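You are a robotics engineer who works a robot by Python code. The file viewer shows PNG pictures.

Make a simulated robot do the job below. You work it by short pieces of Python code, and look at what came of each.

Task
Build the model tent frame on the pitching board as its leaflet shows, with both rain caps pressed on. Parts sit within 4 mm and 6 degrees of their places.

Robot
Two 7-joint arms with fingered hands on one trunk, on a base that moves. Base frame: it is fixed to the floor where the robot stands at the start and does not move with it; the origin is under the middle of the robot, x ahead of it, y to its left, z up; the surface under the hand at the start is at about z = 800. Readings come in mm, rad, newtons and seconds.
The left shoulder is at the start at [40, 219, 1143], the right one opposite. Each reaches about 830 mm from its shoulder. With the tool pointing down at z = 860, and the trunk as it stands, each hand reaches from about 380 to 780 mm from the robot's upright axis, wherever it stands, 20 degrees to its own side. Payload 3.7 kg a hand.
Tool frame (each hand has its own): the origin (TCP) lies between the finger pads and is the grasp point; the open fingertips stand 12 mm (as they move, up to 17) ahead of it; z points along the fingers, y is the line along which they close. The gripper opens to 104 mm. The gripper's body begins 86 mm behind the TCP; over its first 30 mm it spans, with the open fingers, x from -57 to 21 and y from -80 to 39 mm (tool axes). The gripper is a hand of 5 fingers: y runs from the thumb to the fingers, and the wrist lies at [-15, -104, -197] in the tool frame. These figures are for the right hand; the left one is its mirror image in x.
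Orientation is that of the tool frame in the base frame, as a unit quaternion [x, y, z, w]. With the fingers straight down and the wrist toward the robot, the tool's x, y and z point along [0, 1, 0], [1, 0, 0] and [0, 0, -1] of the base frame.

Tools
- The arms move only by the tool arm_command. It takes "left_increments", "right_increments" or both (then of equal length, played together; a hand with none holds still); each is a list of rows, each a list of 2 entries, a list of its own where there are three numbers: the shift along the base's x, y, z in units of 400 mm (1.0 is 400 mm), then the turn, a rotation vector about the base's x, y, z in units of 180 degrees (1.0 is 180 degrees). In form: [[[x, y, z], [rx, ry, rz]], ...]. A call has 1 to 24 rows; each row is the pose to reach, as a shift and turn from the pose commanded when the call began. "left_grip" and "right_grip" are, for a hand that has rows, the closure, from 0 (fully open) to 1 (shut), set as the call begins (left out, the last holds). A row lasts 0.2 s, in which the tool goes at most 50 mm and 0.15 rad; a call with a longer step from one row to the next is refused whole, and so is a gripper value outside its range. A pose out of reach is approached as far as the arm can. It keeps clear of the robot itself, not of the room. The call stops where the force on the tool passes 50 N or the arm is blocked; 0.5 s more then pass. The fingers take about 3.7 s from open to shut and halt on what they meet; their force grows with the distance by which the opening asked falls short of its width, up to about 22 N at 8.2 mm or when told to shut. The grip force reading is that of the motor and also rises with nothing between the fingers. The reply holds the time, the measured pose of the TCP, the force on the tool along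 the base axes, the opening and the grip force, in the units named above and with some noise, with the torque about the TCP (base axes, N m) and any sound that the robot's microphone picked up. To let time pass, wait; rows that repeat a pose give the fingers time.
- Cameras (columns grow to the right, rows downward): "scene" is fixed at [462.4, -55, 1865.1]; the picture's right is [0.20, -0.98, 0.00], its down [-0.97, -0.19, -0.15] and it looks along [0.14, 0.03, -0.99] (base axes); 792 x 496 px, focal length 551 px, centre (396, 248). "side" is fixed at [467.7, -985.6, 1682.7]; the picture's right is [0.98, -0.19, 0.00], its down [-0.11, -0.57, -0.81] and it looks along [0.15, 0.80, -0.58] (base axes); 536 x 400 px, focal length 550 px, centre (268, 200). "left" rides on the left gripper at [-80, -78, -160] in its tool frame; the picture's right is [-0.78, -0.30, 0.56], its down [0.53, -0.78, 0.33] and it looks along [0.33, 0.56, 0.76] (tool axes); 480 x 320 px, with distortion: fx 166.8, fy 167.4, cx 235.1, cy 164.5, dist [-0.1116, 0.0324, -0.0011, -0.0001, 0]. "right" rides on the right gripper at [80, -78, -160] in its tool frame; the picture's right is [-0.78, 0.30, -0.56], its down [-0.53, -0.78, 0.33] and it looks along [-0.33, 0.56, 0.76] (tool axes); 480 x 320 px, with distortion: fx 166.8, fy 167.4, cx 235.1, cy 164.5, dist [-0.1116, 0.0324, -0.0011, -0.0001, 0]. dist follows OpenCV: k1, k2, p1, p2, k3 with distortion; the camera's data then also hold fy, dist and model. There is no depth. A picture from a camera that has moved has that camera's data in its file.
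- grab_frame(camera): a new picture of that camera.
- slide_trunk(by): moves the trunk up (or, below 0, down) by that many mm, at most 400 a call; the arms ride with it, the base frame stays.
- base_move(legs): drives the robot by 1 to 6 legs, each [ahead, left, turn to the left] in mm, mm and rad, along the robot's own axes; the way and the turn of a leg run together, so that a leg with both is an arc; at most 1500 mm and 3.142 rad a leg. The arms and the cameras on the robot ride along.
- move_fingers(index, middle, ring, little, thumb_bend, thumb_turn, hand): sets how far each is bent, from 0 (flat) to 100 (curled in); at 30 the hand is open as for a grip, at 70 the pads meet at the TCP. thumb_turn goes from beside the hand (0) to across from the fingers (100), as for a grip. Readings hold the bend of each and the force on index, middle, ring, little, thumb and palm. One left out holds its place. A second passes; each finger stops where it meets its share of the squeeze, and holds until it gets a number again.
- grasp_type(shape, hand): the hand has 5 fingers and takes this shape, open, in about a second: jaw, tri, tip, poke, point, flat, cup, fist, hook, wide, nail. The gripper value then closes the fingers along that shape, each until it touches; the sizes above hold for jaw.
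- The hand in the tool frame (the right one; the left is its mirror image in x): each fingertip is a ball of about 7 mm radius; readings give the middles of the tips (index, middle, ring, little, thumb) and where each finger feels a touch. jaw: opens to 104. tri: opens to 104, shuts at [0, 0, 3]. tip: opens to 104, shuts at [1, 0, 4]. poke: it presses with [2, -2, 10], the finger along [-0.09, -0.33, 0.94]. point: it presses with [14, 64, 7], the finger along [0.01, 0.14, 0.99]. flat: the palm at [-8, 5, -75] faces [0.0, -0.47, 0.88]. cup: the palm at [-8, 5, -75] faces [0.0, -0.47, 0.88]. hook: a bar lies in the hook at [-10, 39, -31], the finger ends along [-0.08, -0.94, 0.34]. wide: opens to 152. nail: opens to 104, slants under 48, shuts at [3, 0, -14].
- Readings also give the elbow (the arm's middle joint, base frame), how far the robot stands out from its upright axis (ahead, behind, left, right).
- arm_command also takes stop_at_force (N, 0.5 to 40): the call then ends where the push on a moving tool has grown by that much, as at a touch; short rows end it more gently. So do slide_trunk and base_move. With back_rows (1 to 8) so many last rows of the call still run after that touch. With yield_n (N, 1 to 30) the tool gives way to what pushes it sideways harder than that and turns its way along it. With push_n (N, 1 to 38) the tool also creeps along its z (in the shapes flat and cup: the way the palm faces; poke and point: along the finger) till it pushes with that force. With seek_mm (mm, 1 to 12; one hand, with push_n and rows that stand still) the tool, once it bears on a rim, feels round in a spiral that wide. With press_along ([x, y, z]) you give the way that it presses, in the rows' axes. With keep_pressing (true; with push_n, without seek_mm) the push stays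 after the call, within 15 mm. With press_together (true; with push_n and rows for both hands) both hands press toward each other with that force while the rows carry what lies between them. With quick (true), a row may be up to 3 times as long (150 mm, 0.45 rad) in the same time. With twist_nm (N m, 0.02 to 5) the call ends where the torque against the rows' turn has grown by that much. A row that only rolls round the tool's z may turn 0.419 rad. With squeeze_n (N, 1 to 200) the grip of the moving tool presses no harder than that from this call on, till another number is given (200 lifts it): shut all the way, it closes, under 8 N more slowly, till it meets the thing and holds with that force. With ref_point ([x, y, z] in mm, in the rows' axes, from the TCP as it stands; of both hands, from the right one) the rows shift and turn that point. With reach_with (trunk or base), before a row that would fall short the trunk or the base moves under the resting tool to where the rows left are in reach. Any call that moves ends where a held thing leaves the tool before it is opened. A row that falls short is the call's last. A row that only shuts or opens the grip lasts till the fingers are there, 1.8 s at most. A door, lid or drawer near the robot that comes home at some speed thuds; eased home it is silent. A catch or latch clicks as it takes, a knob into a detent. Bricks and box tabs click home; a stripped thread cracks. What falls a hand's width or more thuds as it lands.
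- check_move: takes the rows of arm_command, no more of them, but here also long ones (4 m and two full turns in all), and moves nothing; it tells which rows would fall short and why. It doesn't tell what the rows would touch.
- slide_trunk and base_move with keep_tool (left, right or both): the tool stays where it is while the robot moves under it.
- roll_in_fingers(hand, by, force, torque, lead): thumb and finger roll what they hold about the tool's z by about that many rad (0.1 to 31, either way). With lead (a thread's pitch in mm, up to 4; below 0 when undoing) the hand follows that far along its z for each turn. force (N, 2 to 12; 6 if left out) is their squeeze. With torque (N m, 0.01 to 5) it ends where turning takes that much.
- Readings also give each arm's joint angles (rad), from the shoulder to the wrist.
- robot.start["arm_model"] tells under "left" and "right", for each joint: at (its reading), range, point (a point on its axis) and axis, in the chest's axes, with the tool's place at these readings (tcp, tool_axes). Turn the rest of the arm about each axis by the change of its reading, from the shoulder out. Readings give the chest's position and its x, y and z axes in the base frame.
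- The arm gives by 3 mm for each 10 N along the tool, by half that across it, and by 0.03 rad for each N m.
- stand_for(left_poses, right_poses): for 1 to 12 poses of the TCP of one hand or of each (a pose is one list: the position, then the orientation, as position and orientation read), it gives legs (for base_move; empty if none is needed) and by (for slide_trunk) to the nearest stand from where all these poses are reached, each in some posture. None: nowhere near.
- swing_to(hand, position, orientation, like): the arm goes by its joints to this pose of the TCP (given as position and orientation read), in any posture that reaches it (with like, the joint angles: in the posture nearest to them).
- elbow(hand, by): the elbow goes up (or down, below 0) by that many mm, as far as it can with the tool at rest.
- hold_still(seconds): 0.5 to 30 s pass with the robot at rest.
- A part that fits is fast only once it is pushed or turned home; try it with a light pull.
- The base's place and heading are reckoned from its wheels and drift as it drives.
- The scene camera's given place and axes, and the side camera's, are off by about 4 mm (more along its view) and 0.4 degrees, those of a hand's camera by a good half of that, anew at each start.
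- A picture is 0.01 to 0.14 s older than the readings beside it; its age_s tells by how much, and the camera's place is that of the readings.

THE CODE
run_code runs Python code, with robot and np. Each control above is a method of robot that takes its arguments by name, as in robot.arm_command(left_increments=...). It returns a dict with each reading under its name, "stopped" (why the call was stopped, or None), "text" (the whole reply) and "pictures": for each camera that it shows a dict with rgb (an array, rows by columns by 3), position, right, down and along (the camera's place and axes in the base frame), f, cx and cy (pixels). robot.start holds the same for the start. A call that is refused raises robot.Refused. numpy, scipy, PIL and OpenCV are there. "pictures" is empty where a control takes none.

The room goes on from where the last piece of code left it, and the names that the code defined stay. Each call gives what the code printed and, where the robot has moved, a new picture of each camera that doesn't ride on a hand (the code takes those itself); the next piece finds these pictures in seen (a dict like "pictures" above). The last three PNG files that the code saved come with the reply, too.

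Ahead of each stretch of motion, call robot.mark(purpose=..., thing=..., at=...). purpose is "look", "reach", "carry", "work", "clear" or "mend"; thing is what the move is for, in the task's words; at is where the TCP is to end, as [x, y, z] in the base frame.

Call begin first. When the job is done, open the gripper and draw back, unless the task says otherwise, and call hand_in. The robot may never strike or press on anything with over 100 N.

Request:
begin()

```text
The code runs in /workdir/runs/start0.
time_s: 0.0
left_position: [507.8, 228.0, 1034.8]
left_orientation: [0.707, 0.707, 0.0, -0.001]
left_force: [-1.1, -0.2, -0.1]
left_ft_torque: [0.0, 0.01, 0.02]
left_opening: 103.4
left_finger_force: 0.1
left_shape: jaw
left_bend: [30.0, 30.0, 30.0, 30.0, 30.0, 97.0]
left_finger forces: [0.0, 0.0, 0.1, 0.0, 0.0, 0.1]
left_fingertips: [[-5.6, 58.4, 3.0], [11.1, 59.8, 3.5], [27.7, 59.9, 0.0], [42.5, 56.7, -18.9], [0.0, -58.7, 2.4]]
left_joint angles: [1.18, 0.808, -0.73, 1.962, 0.958, -1.765, 0.796]
left_elbow: [258.1, 440.6, 1068.8]
right_position: [567.3, -208.4, 1141.0]
right_orientation: [0.707, 0.707, -0.001, 0.0]
right_force: [-1.0, -0.4, 0.7]
right_ft_torque: [0.01, -0.02, -0.02]
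right_opening: 103.7
right_finger_force: 0.1
right_shape: jaw
right_bend: [30.0, 30.0, 30.0, 30.0, 30.0, 97.0]
right_finger forces: [0.1, 0.0, 0.0, 0.0, 0.0, 0.1]
right_fingertips: [[6.1, 58.3, 2.8], [-10.3, 59.7, 4.1], [-29.0, 59.2, -0.7], [-43.0, 57.3, -18.8], [0.5, -58.9, 1.9]]
right_joint angles: [1.628, 0.661, -0.986, 1.553, -2.035, 1.737, -2.426]
right_elbow: [295.9, -401.3, 1168.0]
trunk travel left (down, up): [-380.0, 92.0]
robot x, y, heading: [4.1, -1.5, -0.003]
stands out: [643.0, 356.0, 518.0, 480.0]
chest position: [3.2, -0.9, 1142.4]
chest axes: [[1.0, 0.0, -0.0025], [0.0, 1.0, -0.0002], [0.0025, 0.0002, 1.0]]
at 0 s; pictures: scene, side
```

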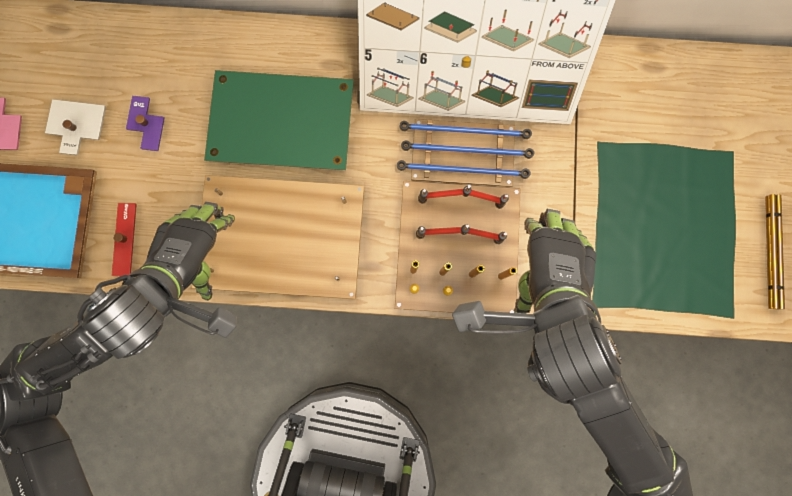

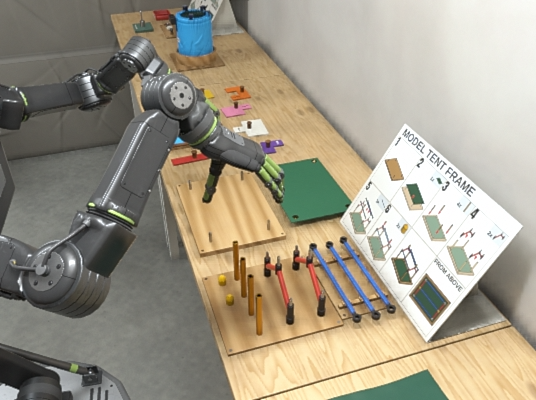

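```python
from PIL import Image
import cv2, os
print(os.getcwd())
print(robot.start.keys())
P={}
for c in ['scene','side','left','right']:
    r=robot.grab_frame(camera=c)
    P[c]=r['pictures'][c]
    print(c,{k:(v if k!='rgb' else v.shape) for k,v in P[c].items()})
def save(im,name,box=None,s=3):
    I=Image.fromarray(np.asarray(im).astype(np.uint8))
    if box: I=I.crop(box)
    I=I.resize((int(I.width*s),int(I.height*s)),Image.BICUBIC)
    I.save(name)
save(P['scene']['rgb'],'a.png',(350,0,620,130),5)
save(P['left']['rgb'],'b.png',None,3)
save(P['right']['rgb'],'c.png',None,3)
print(robot.start['arm_model'])
```

```text
/workdir/runs/start0
dict_keys(['stopped', 'text', 'time_s', 'left_position', 'left_orientation', 'left_force', 'left_ft_torque', 'left_opening', 'left_finger_force', 'left_shape', 'left_bend', 'left_finger forces', 'left_fingertips', 'left_joint angles', 'left_elbow', 'right_position', 'right_orientation', 'right_force', 'right_ft_torque', 'right_opening', 'right_finger_force', 'right_shape', 'right_bend', 'right_finger forces', 'right_fingertips', 'right_joint angles', 'right_elbow', 'trunk travel left (down, up)', 'robot x, y, heading', 'stands out', 'chest position', 'chest axes', 'pictures', 'arm_model'])
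scene {'position': array([ 462.4,  -55. , 1865.1]), 'right': array([ 0.1966, -0.9805,  0.    ]), 'down': array([-0.9699, -0.1945, -0.1464]), 'along': array([ 0.1435,  0.0288, -0.9892]), 'f': 551.2, 'cx': 396.0, 'cy': 248.0, 'age_s': 0.115, 'rgb': (496, 792, 3)}
side {'position': array([ 467.7, -985.6, 1682.7]), 'right': array([ 0.9822, -0.1881,  0.    ]), 'down': array([-0.1091, -0.5698, -0.8145]), 'along': array([ 0.1532,  0.8   , -0.5802]), 'f': 549.5, 'cx': 268.0, 'cy': 200.0, 'age_s': 0.102, 'rgb': (400, 536, 3)}
left {'position': array([ 429.4,  149. , 1195.4]), 'right': array([-0.2977, -0.7768, -0.5551]), 'down': array([-0.7773,  0.5347, -0.3314]), 'along': array([ 0.5542,  0.3329, -0.7629]), 'f': 166.8, 'cx': 235.1, 'cy': 164.5, 'fy': 167.4, 'dist': array([-1.116e-01,  3.240e-02, -1.100e-03, -1.000e-04,  0.000e+00]), 'model': 'radial', 'age_s': 0.127, 'rgb': (320, 480, 3)}
right {'position': array([ 488.4, -128.2, 1299.7]), 'right': array([ 0.2965, -0.7761,  0.5565]), 'down': array([-0.777 , -0.5348, -0.3319]), 'along': array([ 0.5553, -0.3339, -0.7617]), 'f': 166.8, 'cx': 235.1, 'cy': 164.5, 'fy': 167.4, 'dist': array([-1.116e-01,  3.240e-02, -1.100e-03, -1.000e-04,  0.000e+00]), 'model': 'radial', 'age_s': 0.113, 'rgb': (320, 480, 3)}
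{'left': {'at': [1.17984, 0.80791, -0.7299, 1.9621, 0.95819, -1.76505, 0.79674], 'range': [[-1.15192, 2.96706], [-0.40143, 2.56563], [-2.56563, 2.56563], [0.03491, 2.51327], [-2.86234, 2.86234], [-2.00713, 2.00713], [-3.00197, 3.00197]], 'point': [[37.2, 150.4, 0.7], [37.2, 218.9, 0.7], [98.0, 287.7, -24.2], [254.6, 439.0, -72.1], [312.2, 383.1, -19.8], [397.7, 243.4, 93.4], [431.0, 243.4, 49.6]], 'axis': [[0.0, -1.0, -0.0002], [0.3788, -0.0002, 0.9255], [-0.6395, -0.7229, 0.2616], [0.246, -0.5149, -0.8212], [-0.4294, 0.7017, -0.5686], [-0.5694, -0.699, -0.4326], [-0.6049, -0.0001, 0.7963]], 'slides': [False, False, False, False, False, False, False], 'tcp': [502.9, 228.4, -103.4], 'tool_axes': [[0.0, 1.0, 0.0001], [1.0, 0.0, 0.0039], [0.0039, 0.0001, -1.0]]}, 'right': {'at': [1.62769, 0.66218, -0.98576, 1.55317, -2.0354, 1.7373, -2.42653], 'range': [[-1.15192, 2.96706], [-0.40143, 2.56563], [-2.56563, 2.56563], [0.03491, 2.51327], [-2.86234, 2.86234], [-2.00713, 2.00713], [-3.00197, 3.00197]], 'point': [[37.2, -150.8, 0.7], [37.2, -219.3, 0.6], [112.1, -277.9, 5.1], [296.4, -401.2, 27.1], [358.2, -353.2, 82.4], [456.3, -224.5, 198.4], [489.6, -224.5, 154.6]], 'axis': [[0.0, -1.0, -0.0002], [0.0593, 0.0002, -0.9982], [0.7872, -0.6149, 0.0467], [-0.3884, -0.4356, 0.812], [0.4927, 0.6465, 0.5825], [-0.5221, 0.7551, -0.3965], [0.6049, 0.0001, -0.7963]], 'slides': [False, False, False, False, False, False, False], 'tcp': [561.5, -209.4, 1.5], 'tool_axes': [[0.0001, 1.0, 0.0002], [1.0, -0.0001, 0.0038], [0.0038, 0.0002, -1.0]]}}
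at 0 s; pictures: a.png, b.png, c.png
```

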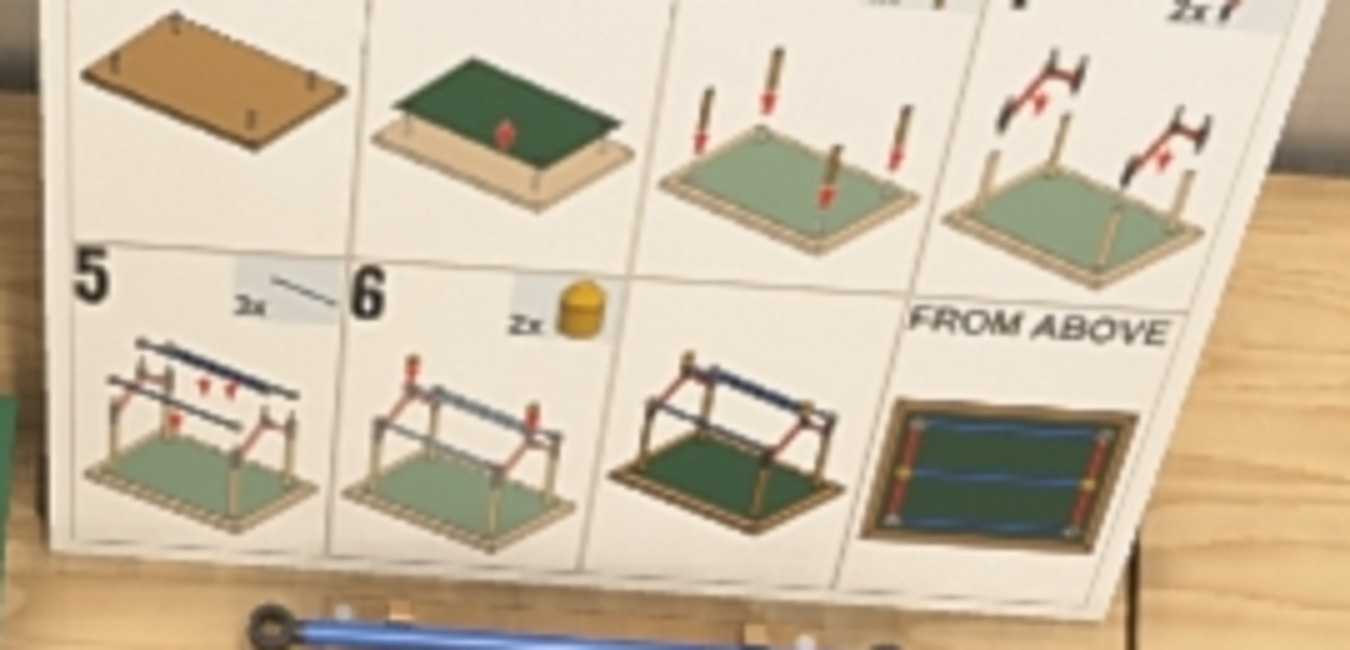

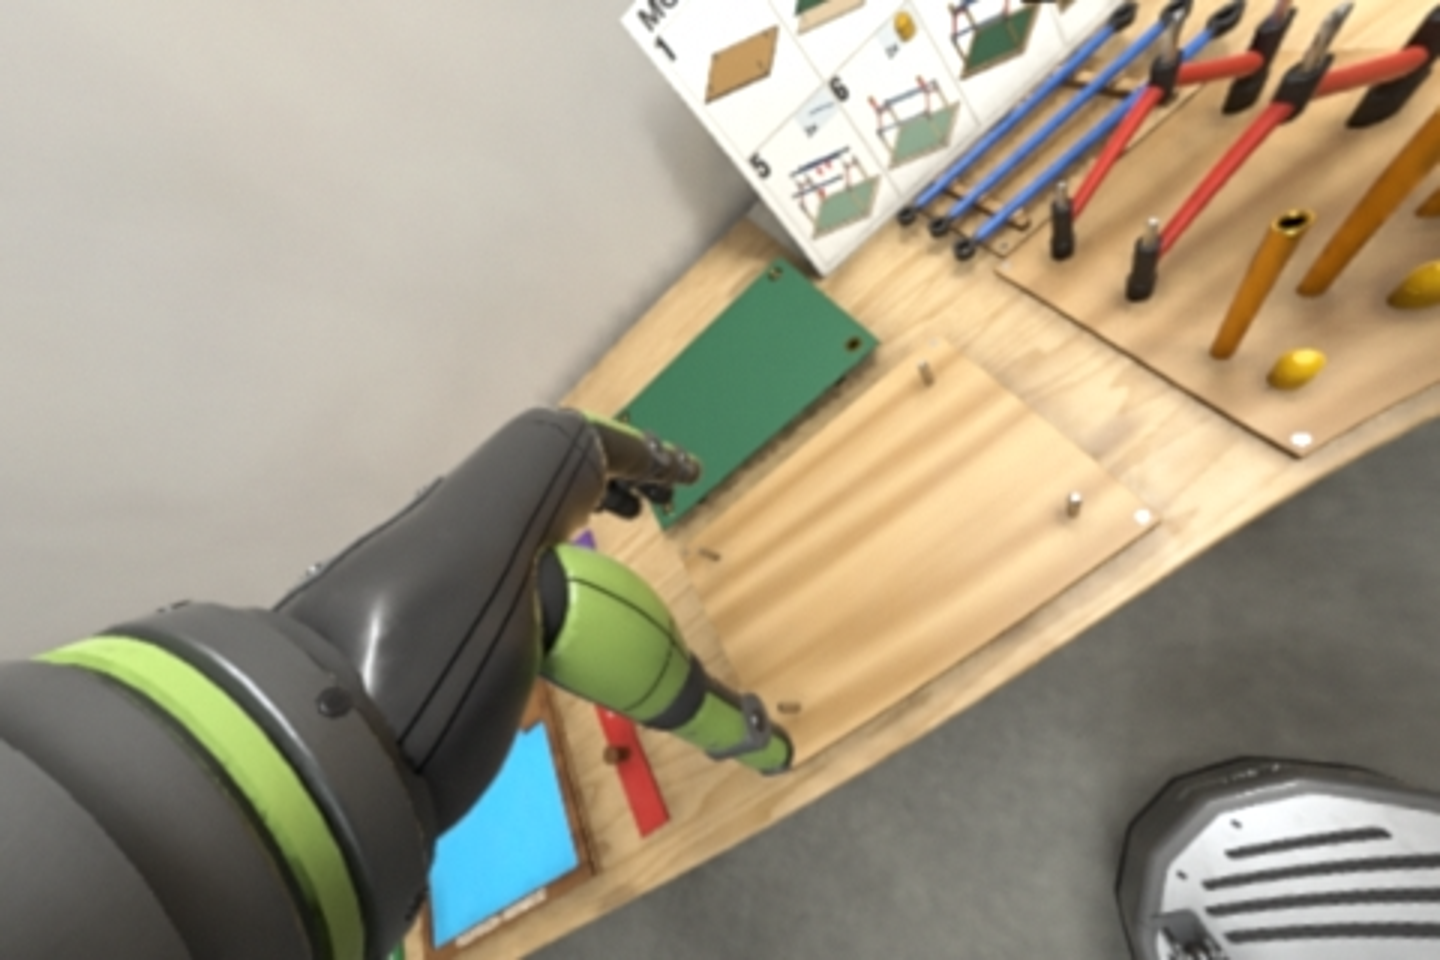

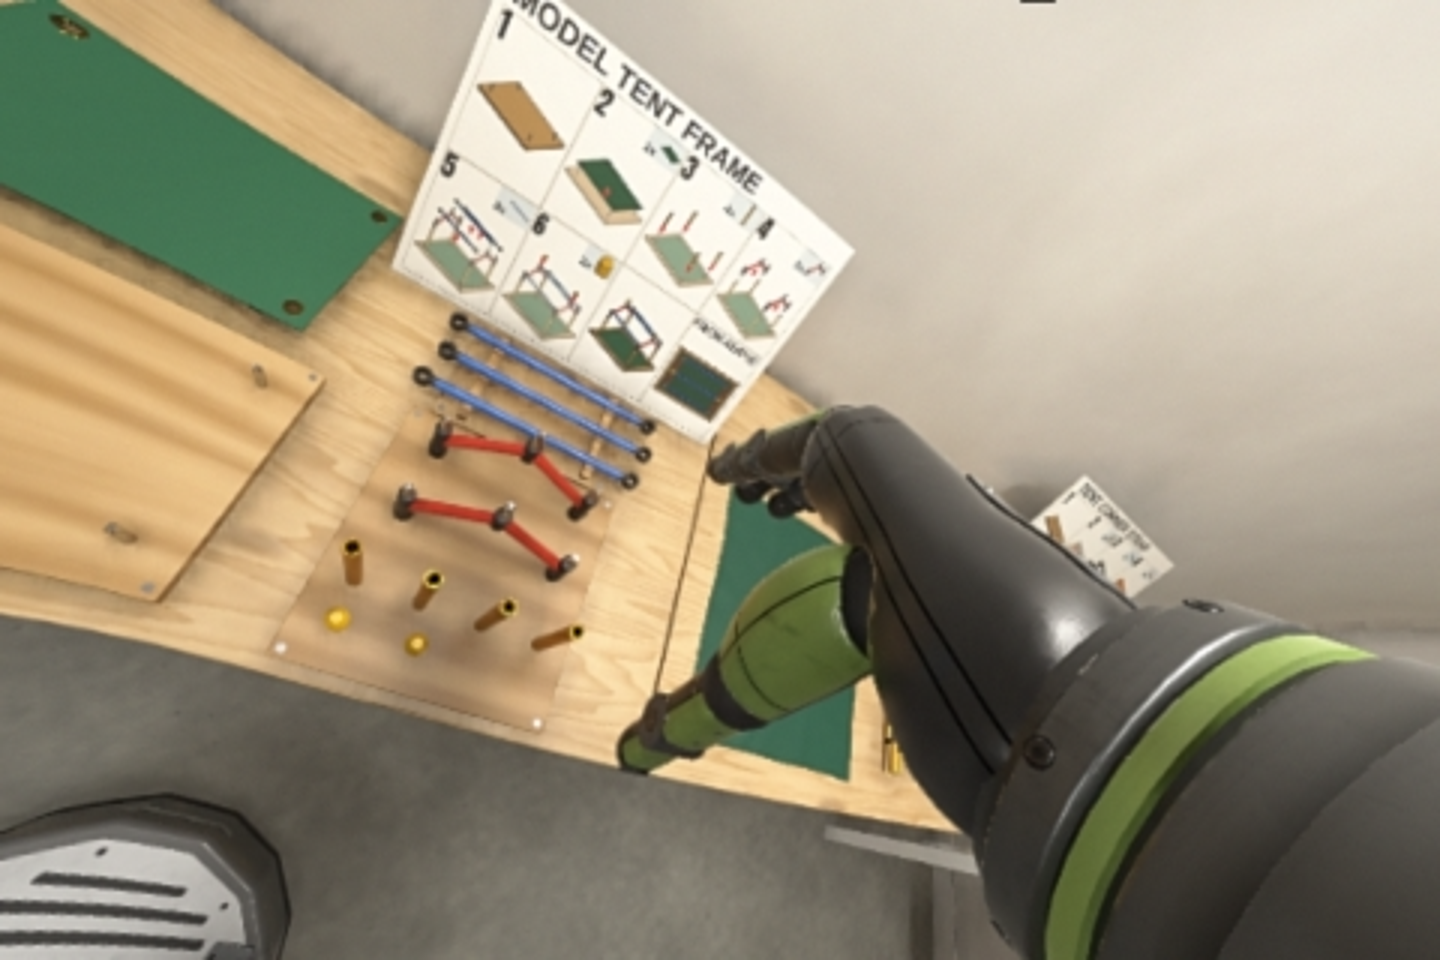

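```python
import time,pickle
def grab(c,n=6):
    ims=[];ps=[]
    for i in range(n):
        r=robot.grab_frame(camera=c); p=r['pictures'][c]; ims.append(p['rgb'].astype(float)); ps.append(p)
    q=dict(ps[-1]); q['rgb']=np.mean(ims,0)
    for k in ['position','right','down','along']:
        q[k]=np.mean([p[k] for p in ps],0)
    q['r']={k:v for k,v in r.items() if k!='pictures'}
    q['sd']=np.std([p['position'] for p in ps],0)
    return q
t=time.time()
P0={c:grab(c,8) for c in ['scene','side','left','right']}
print(time.time()-t)
print(P0['left']['sd'],P0['left']['r'])
def save(im,name,box=None,s=3):
    I=Image.fromarray(np.clip(np.asarray(im),0,255).astype(np.uint8))
    if box: I=I.crop(box)
    I=I.resize((int(I.width*s),int(I.height*s)),Image.LANCZOS)
    I.save(name)
save(P0['scene']['rgb'],'a.png',(380,105,550,325),6)
save(P0['scene']['rgb'],'b.png',(180,55,380,310),5)
save(P0['side']['rgb'],'c.png',(165,150,405,370),6)
```

```text
9.324216365814209
[5.68434189e-14 0.00000000e+00 2.27373675e-13] {'stopped': None, 'text': 'taken', 'taken': ''}
at 0 s; pictures: a.png, b.png, c.png
```

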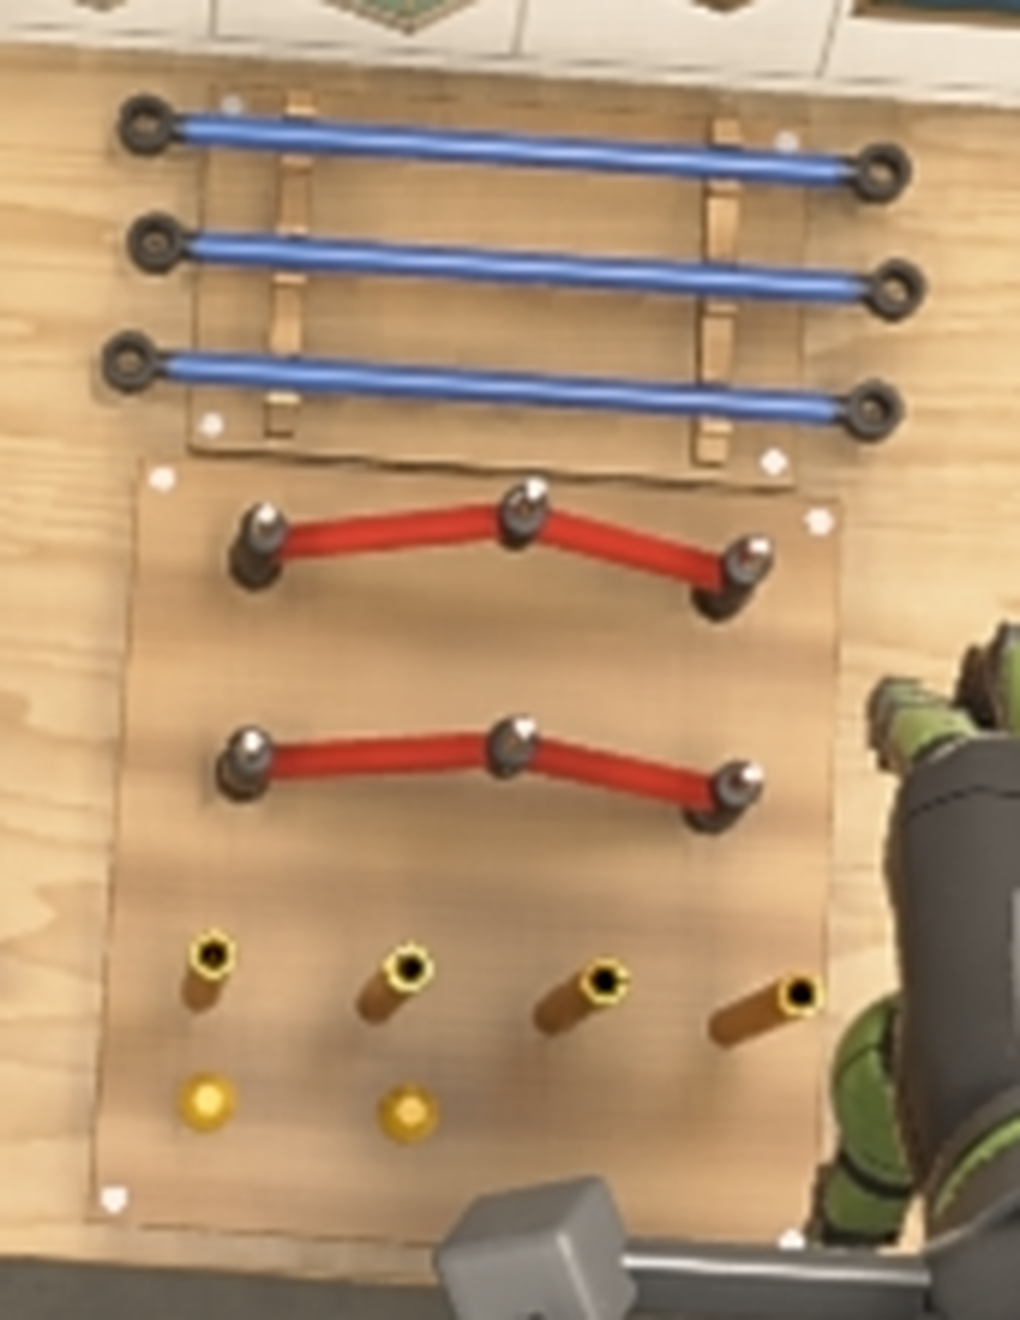

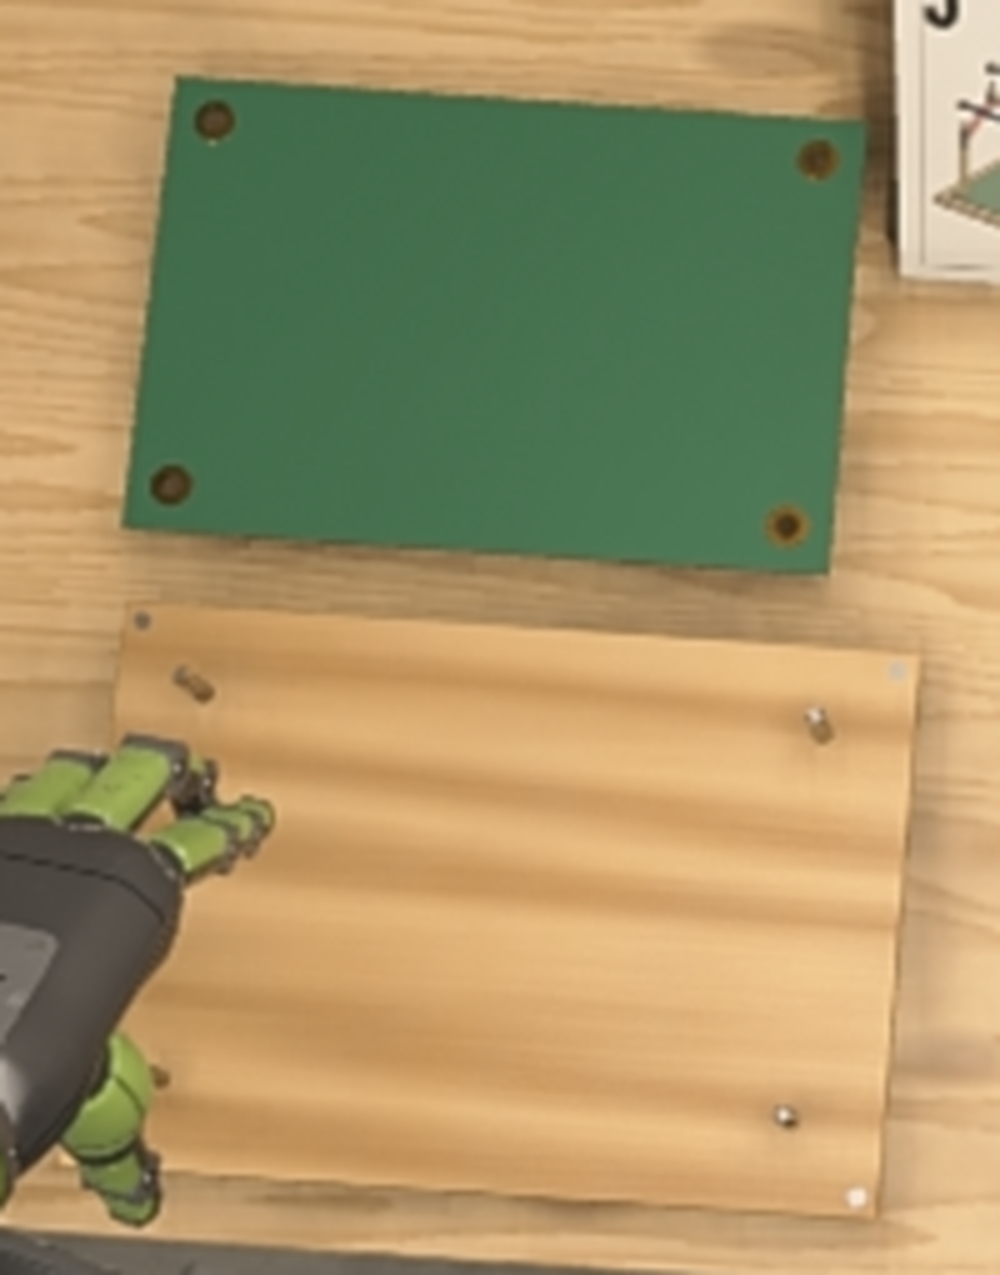

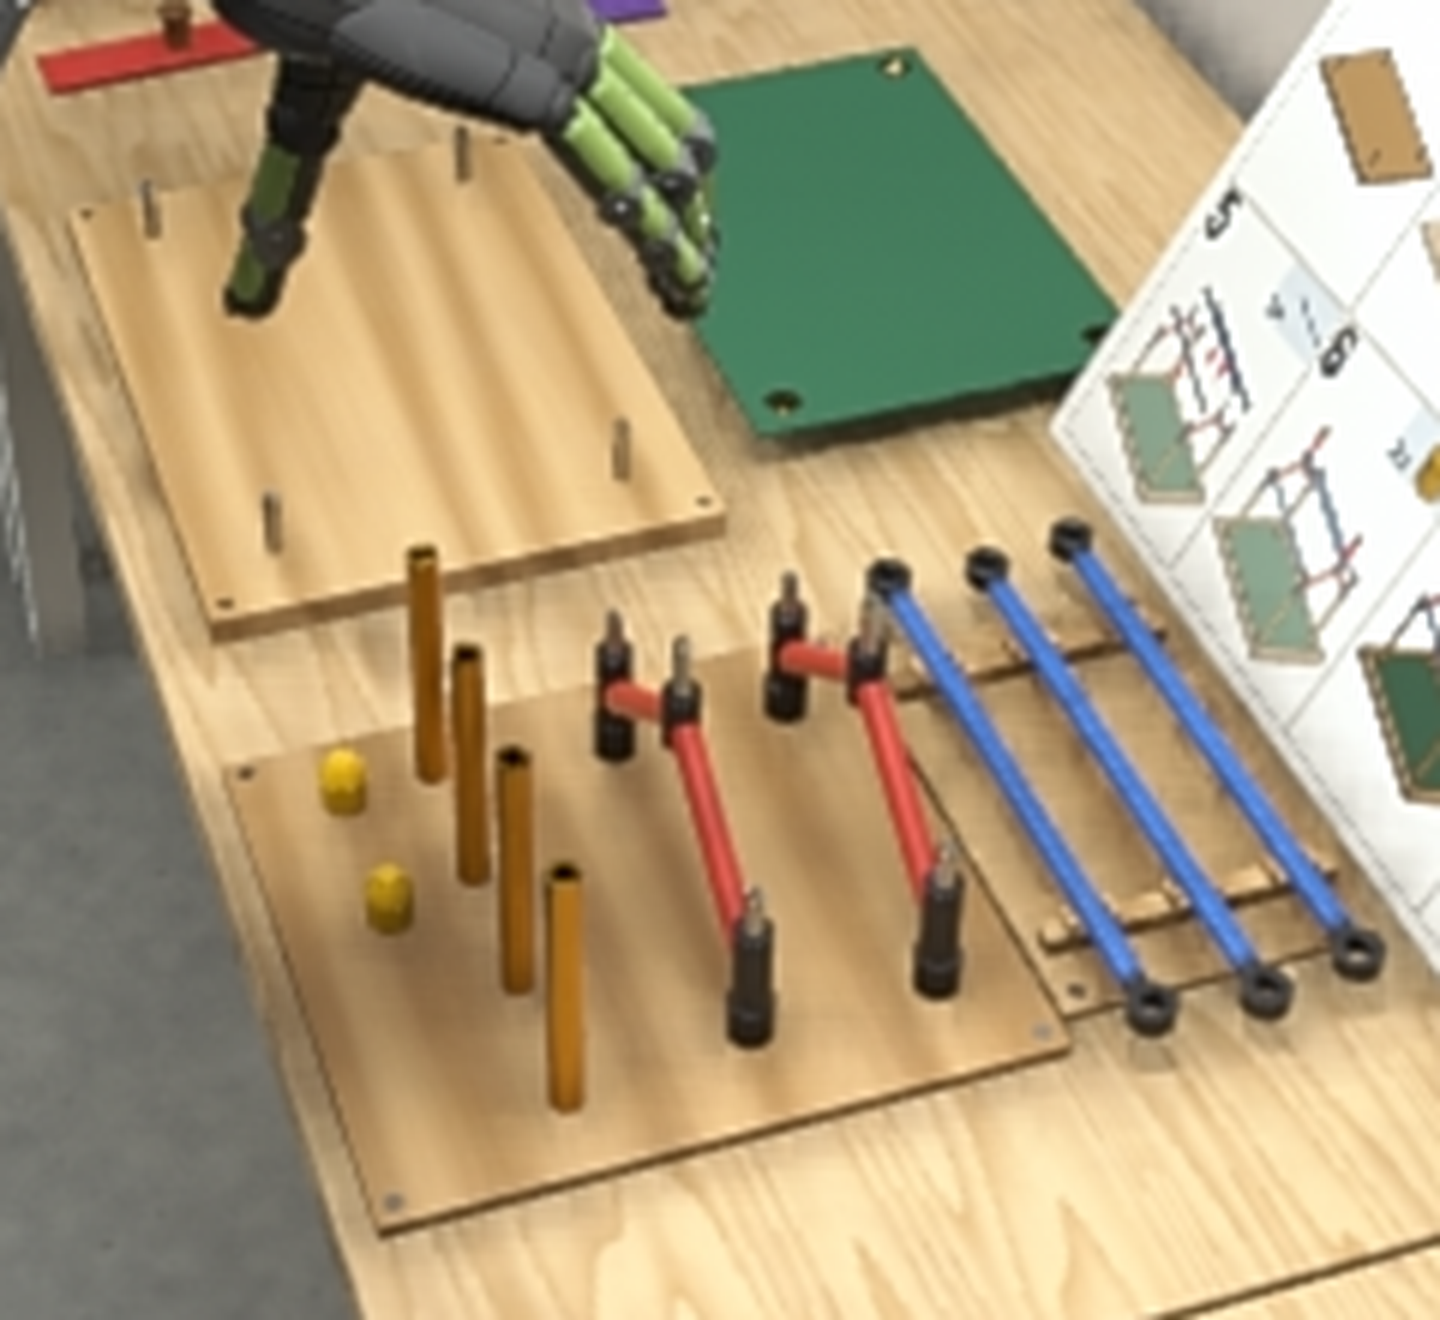

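```python
save(P0['left']['rgb'],'a.png',(190,70,400,260),7)
save(P0['left']['rgb'],'b.png',(280,0,480,165),7)
save(P0['side']['rgb'],'c.png',(330,115,530,345),6)
```

```text
at 0 s; pictures: a.png, b.png, c.png
```

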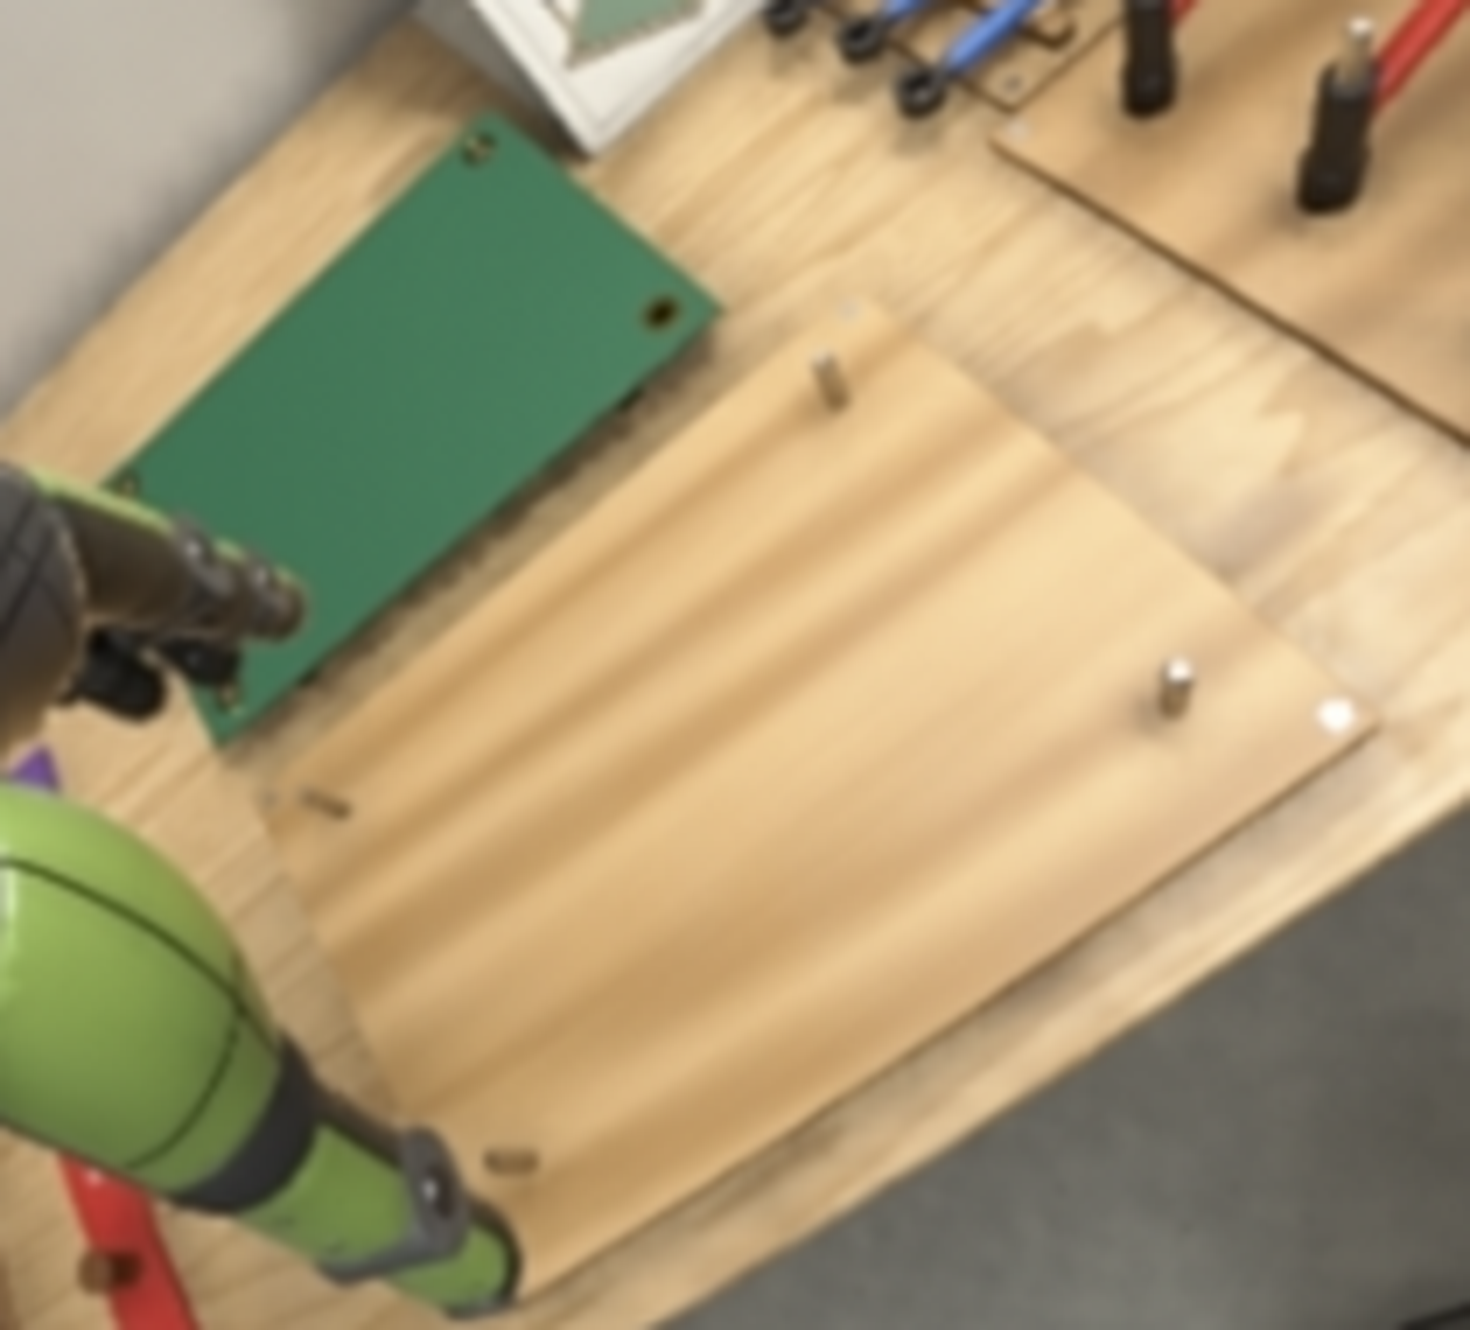

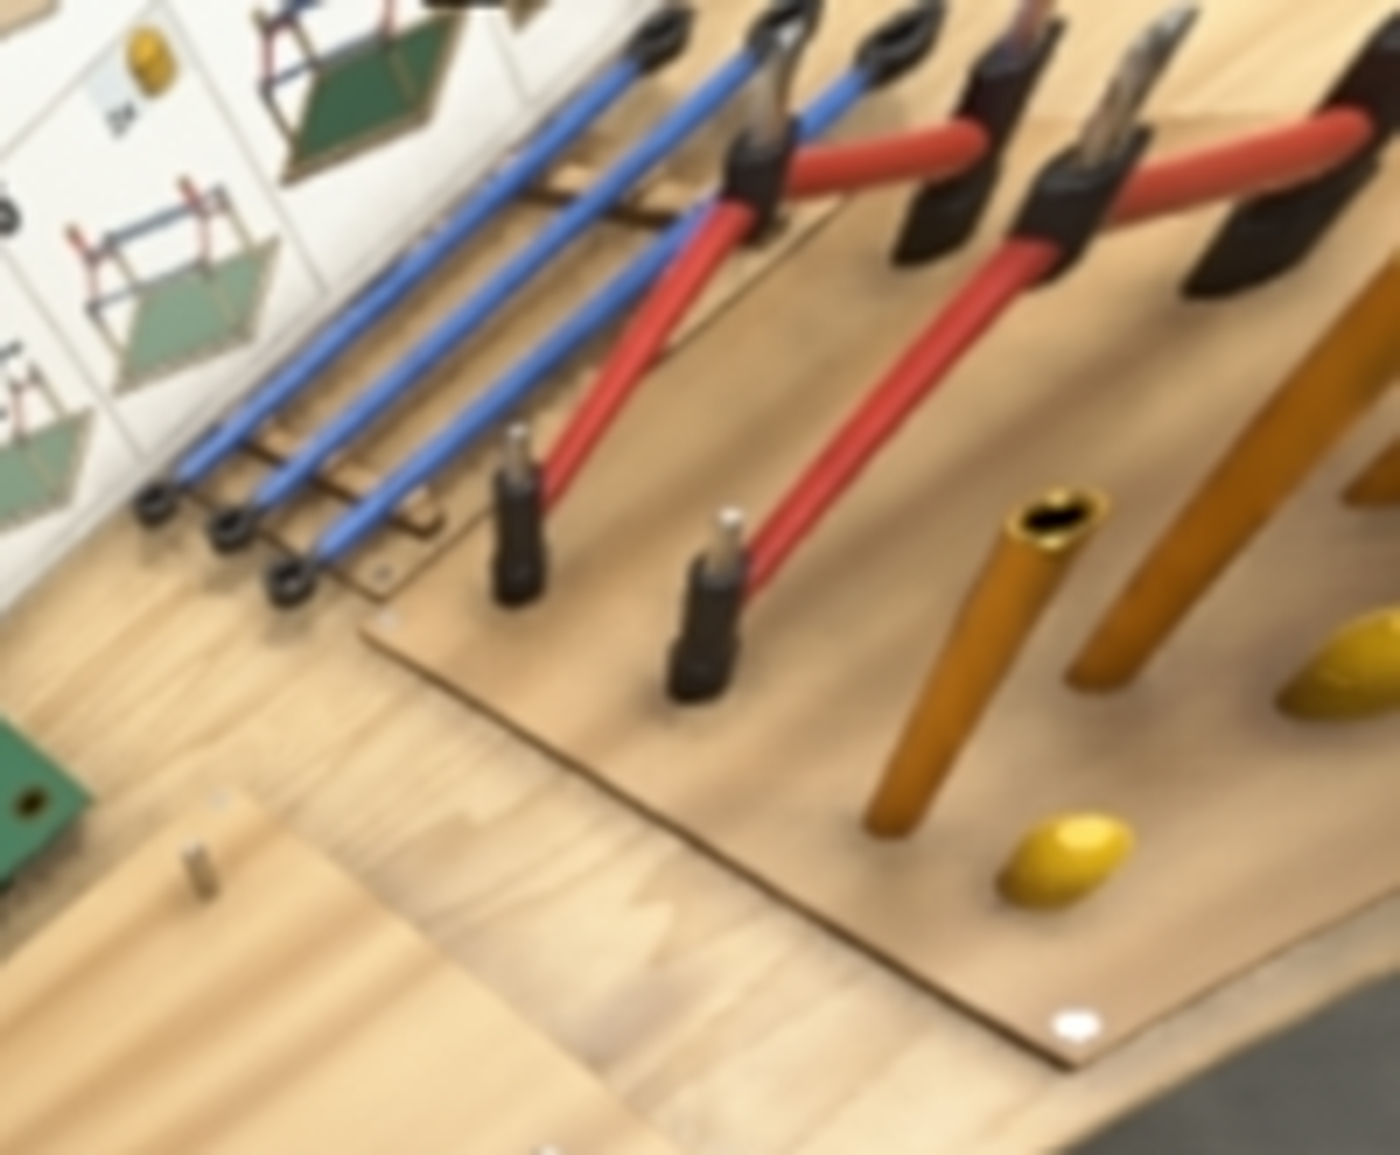

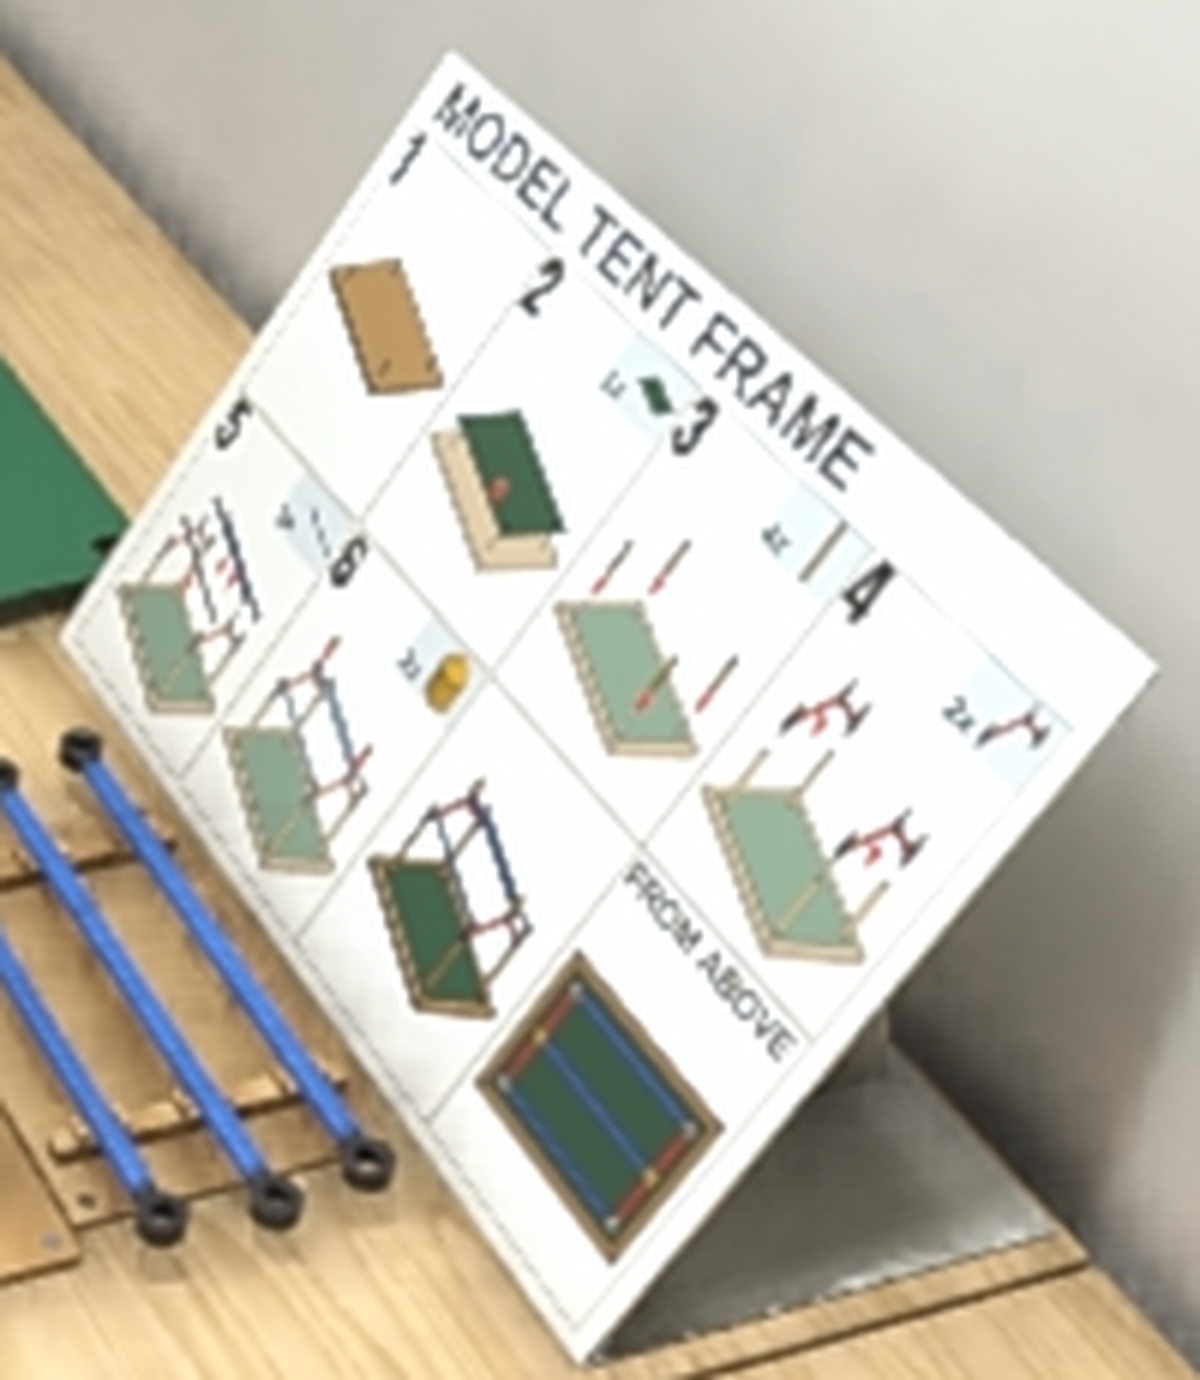

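```python
save(P0['right']['rgb'],'a.png',(0,0,150,210),7)
save(P0['right']['rgb'],'b.png',(80,90,240,250),8)
save(P0['right']['rgb'],'c.png',(120,0,290,155),8)
```

```text
at 0 s; pictures: a.png, b.png, c.png
```

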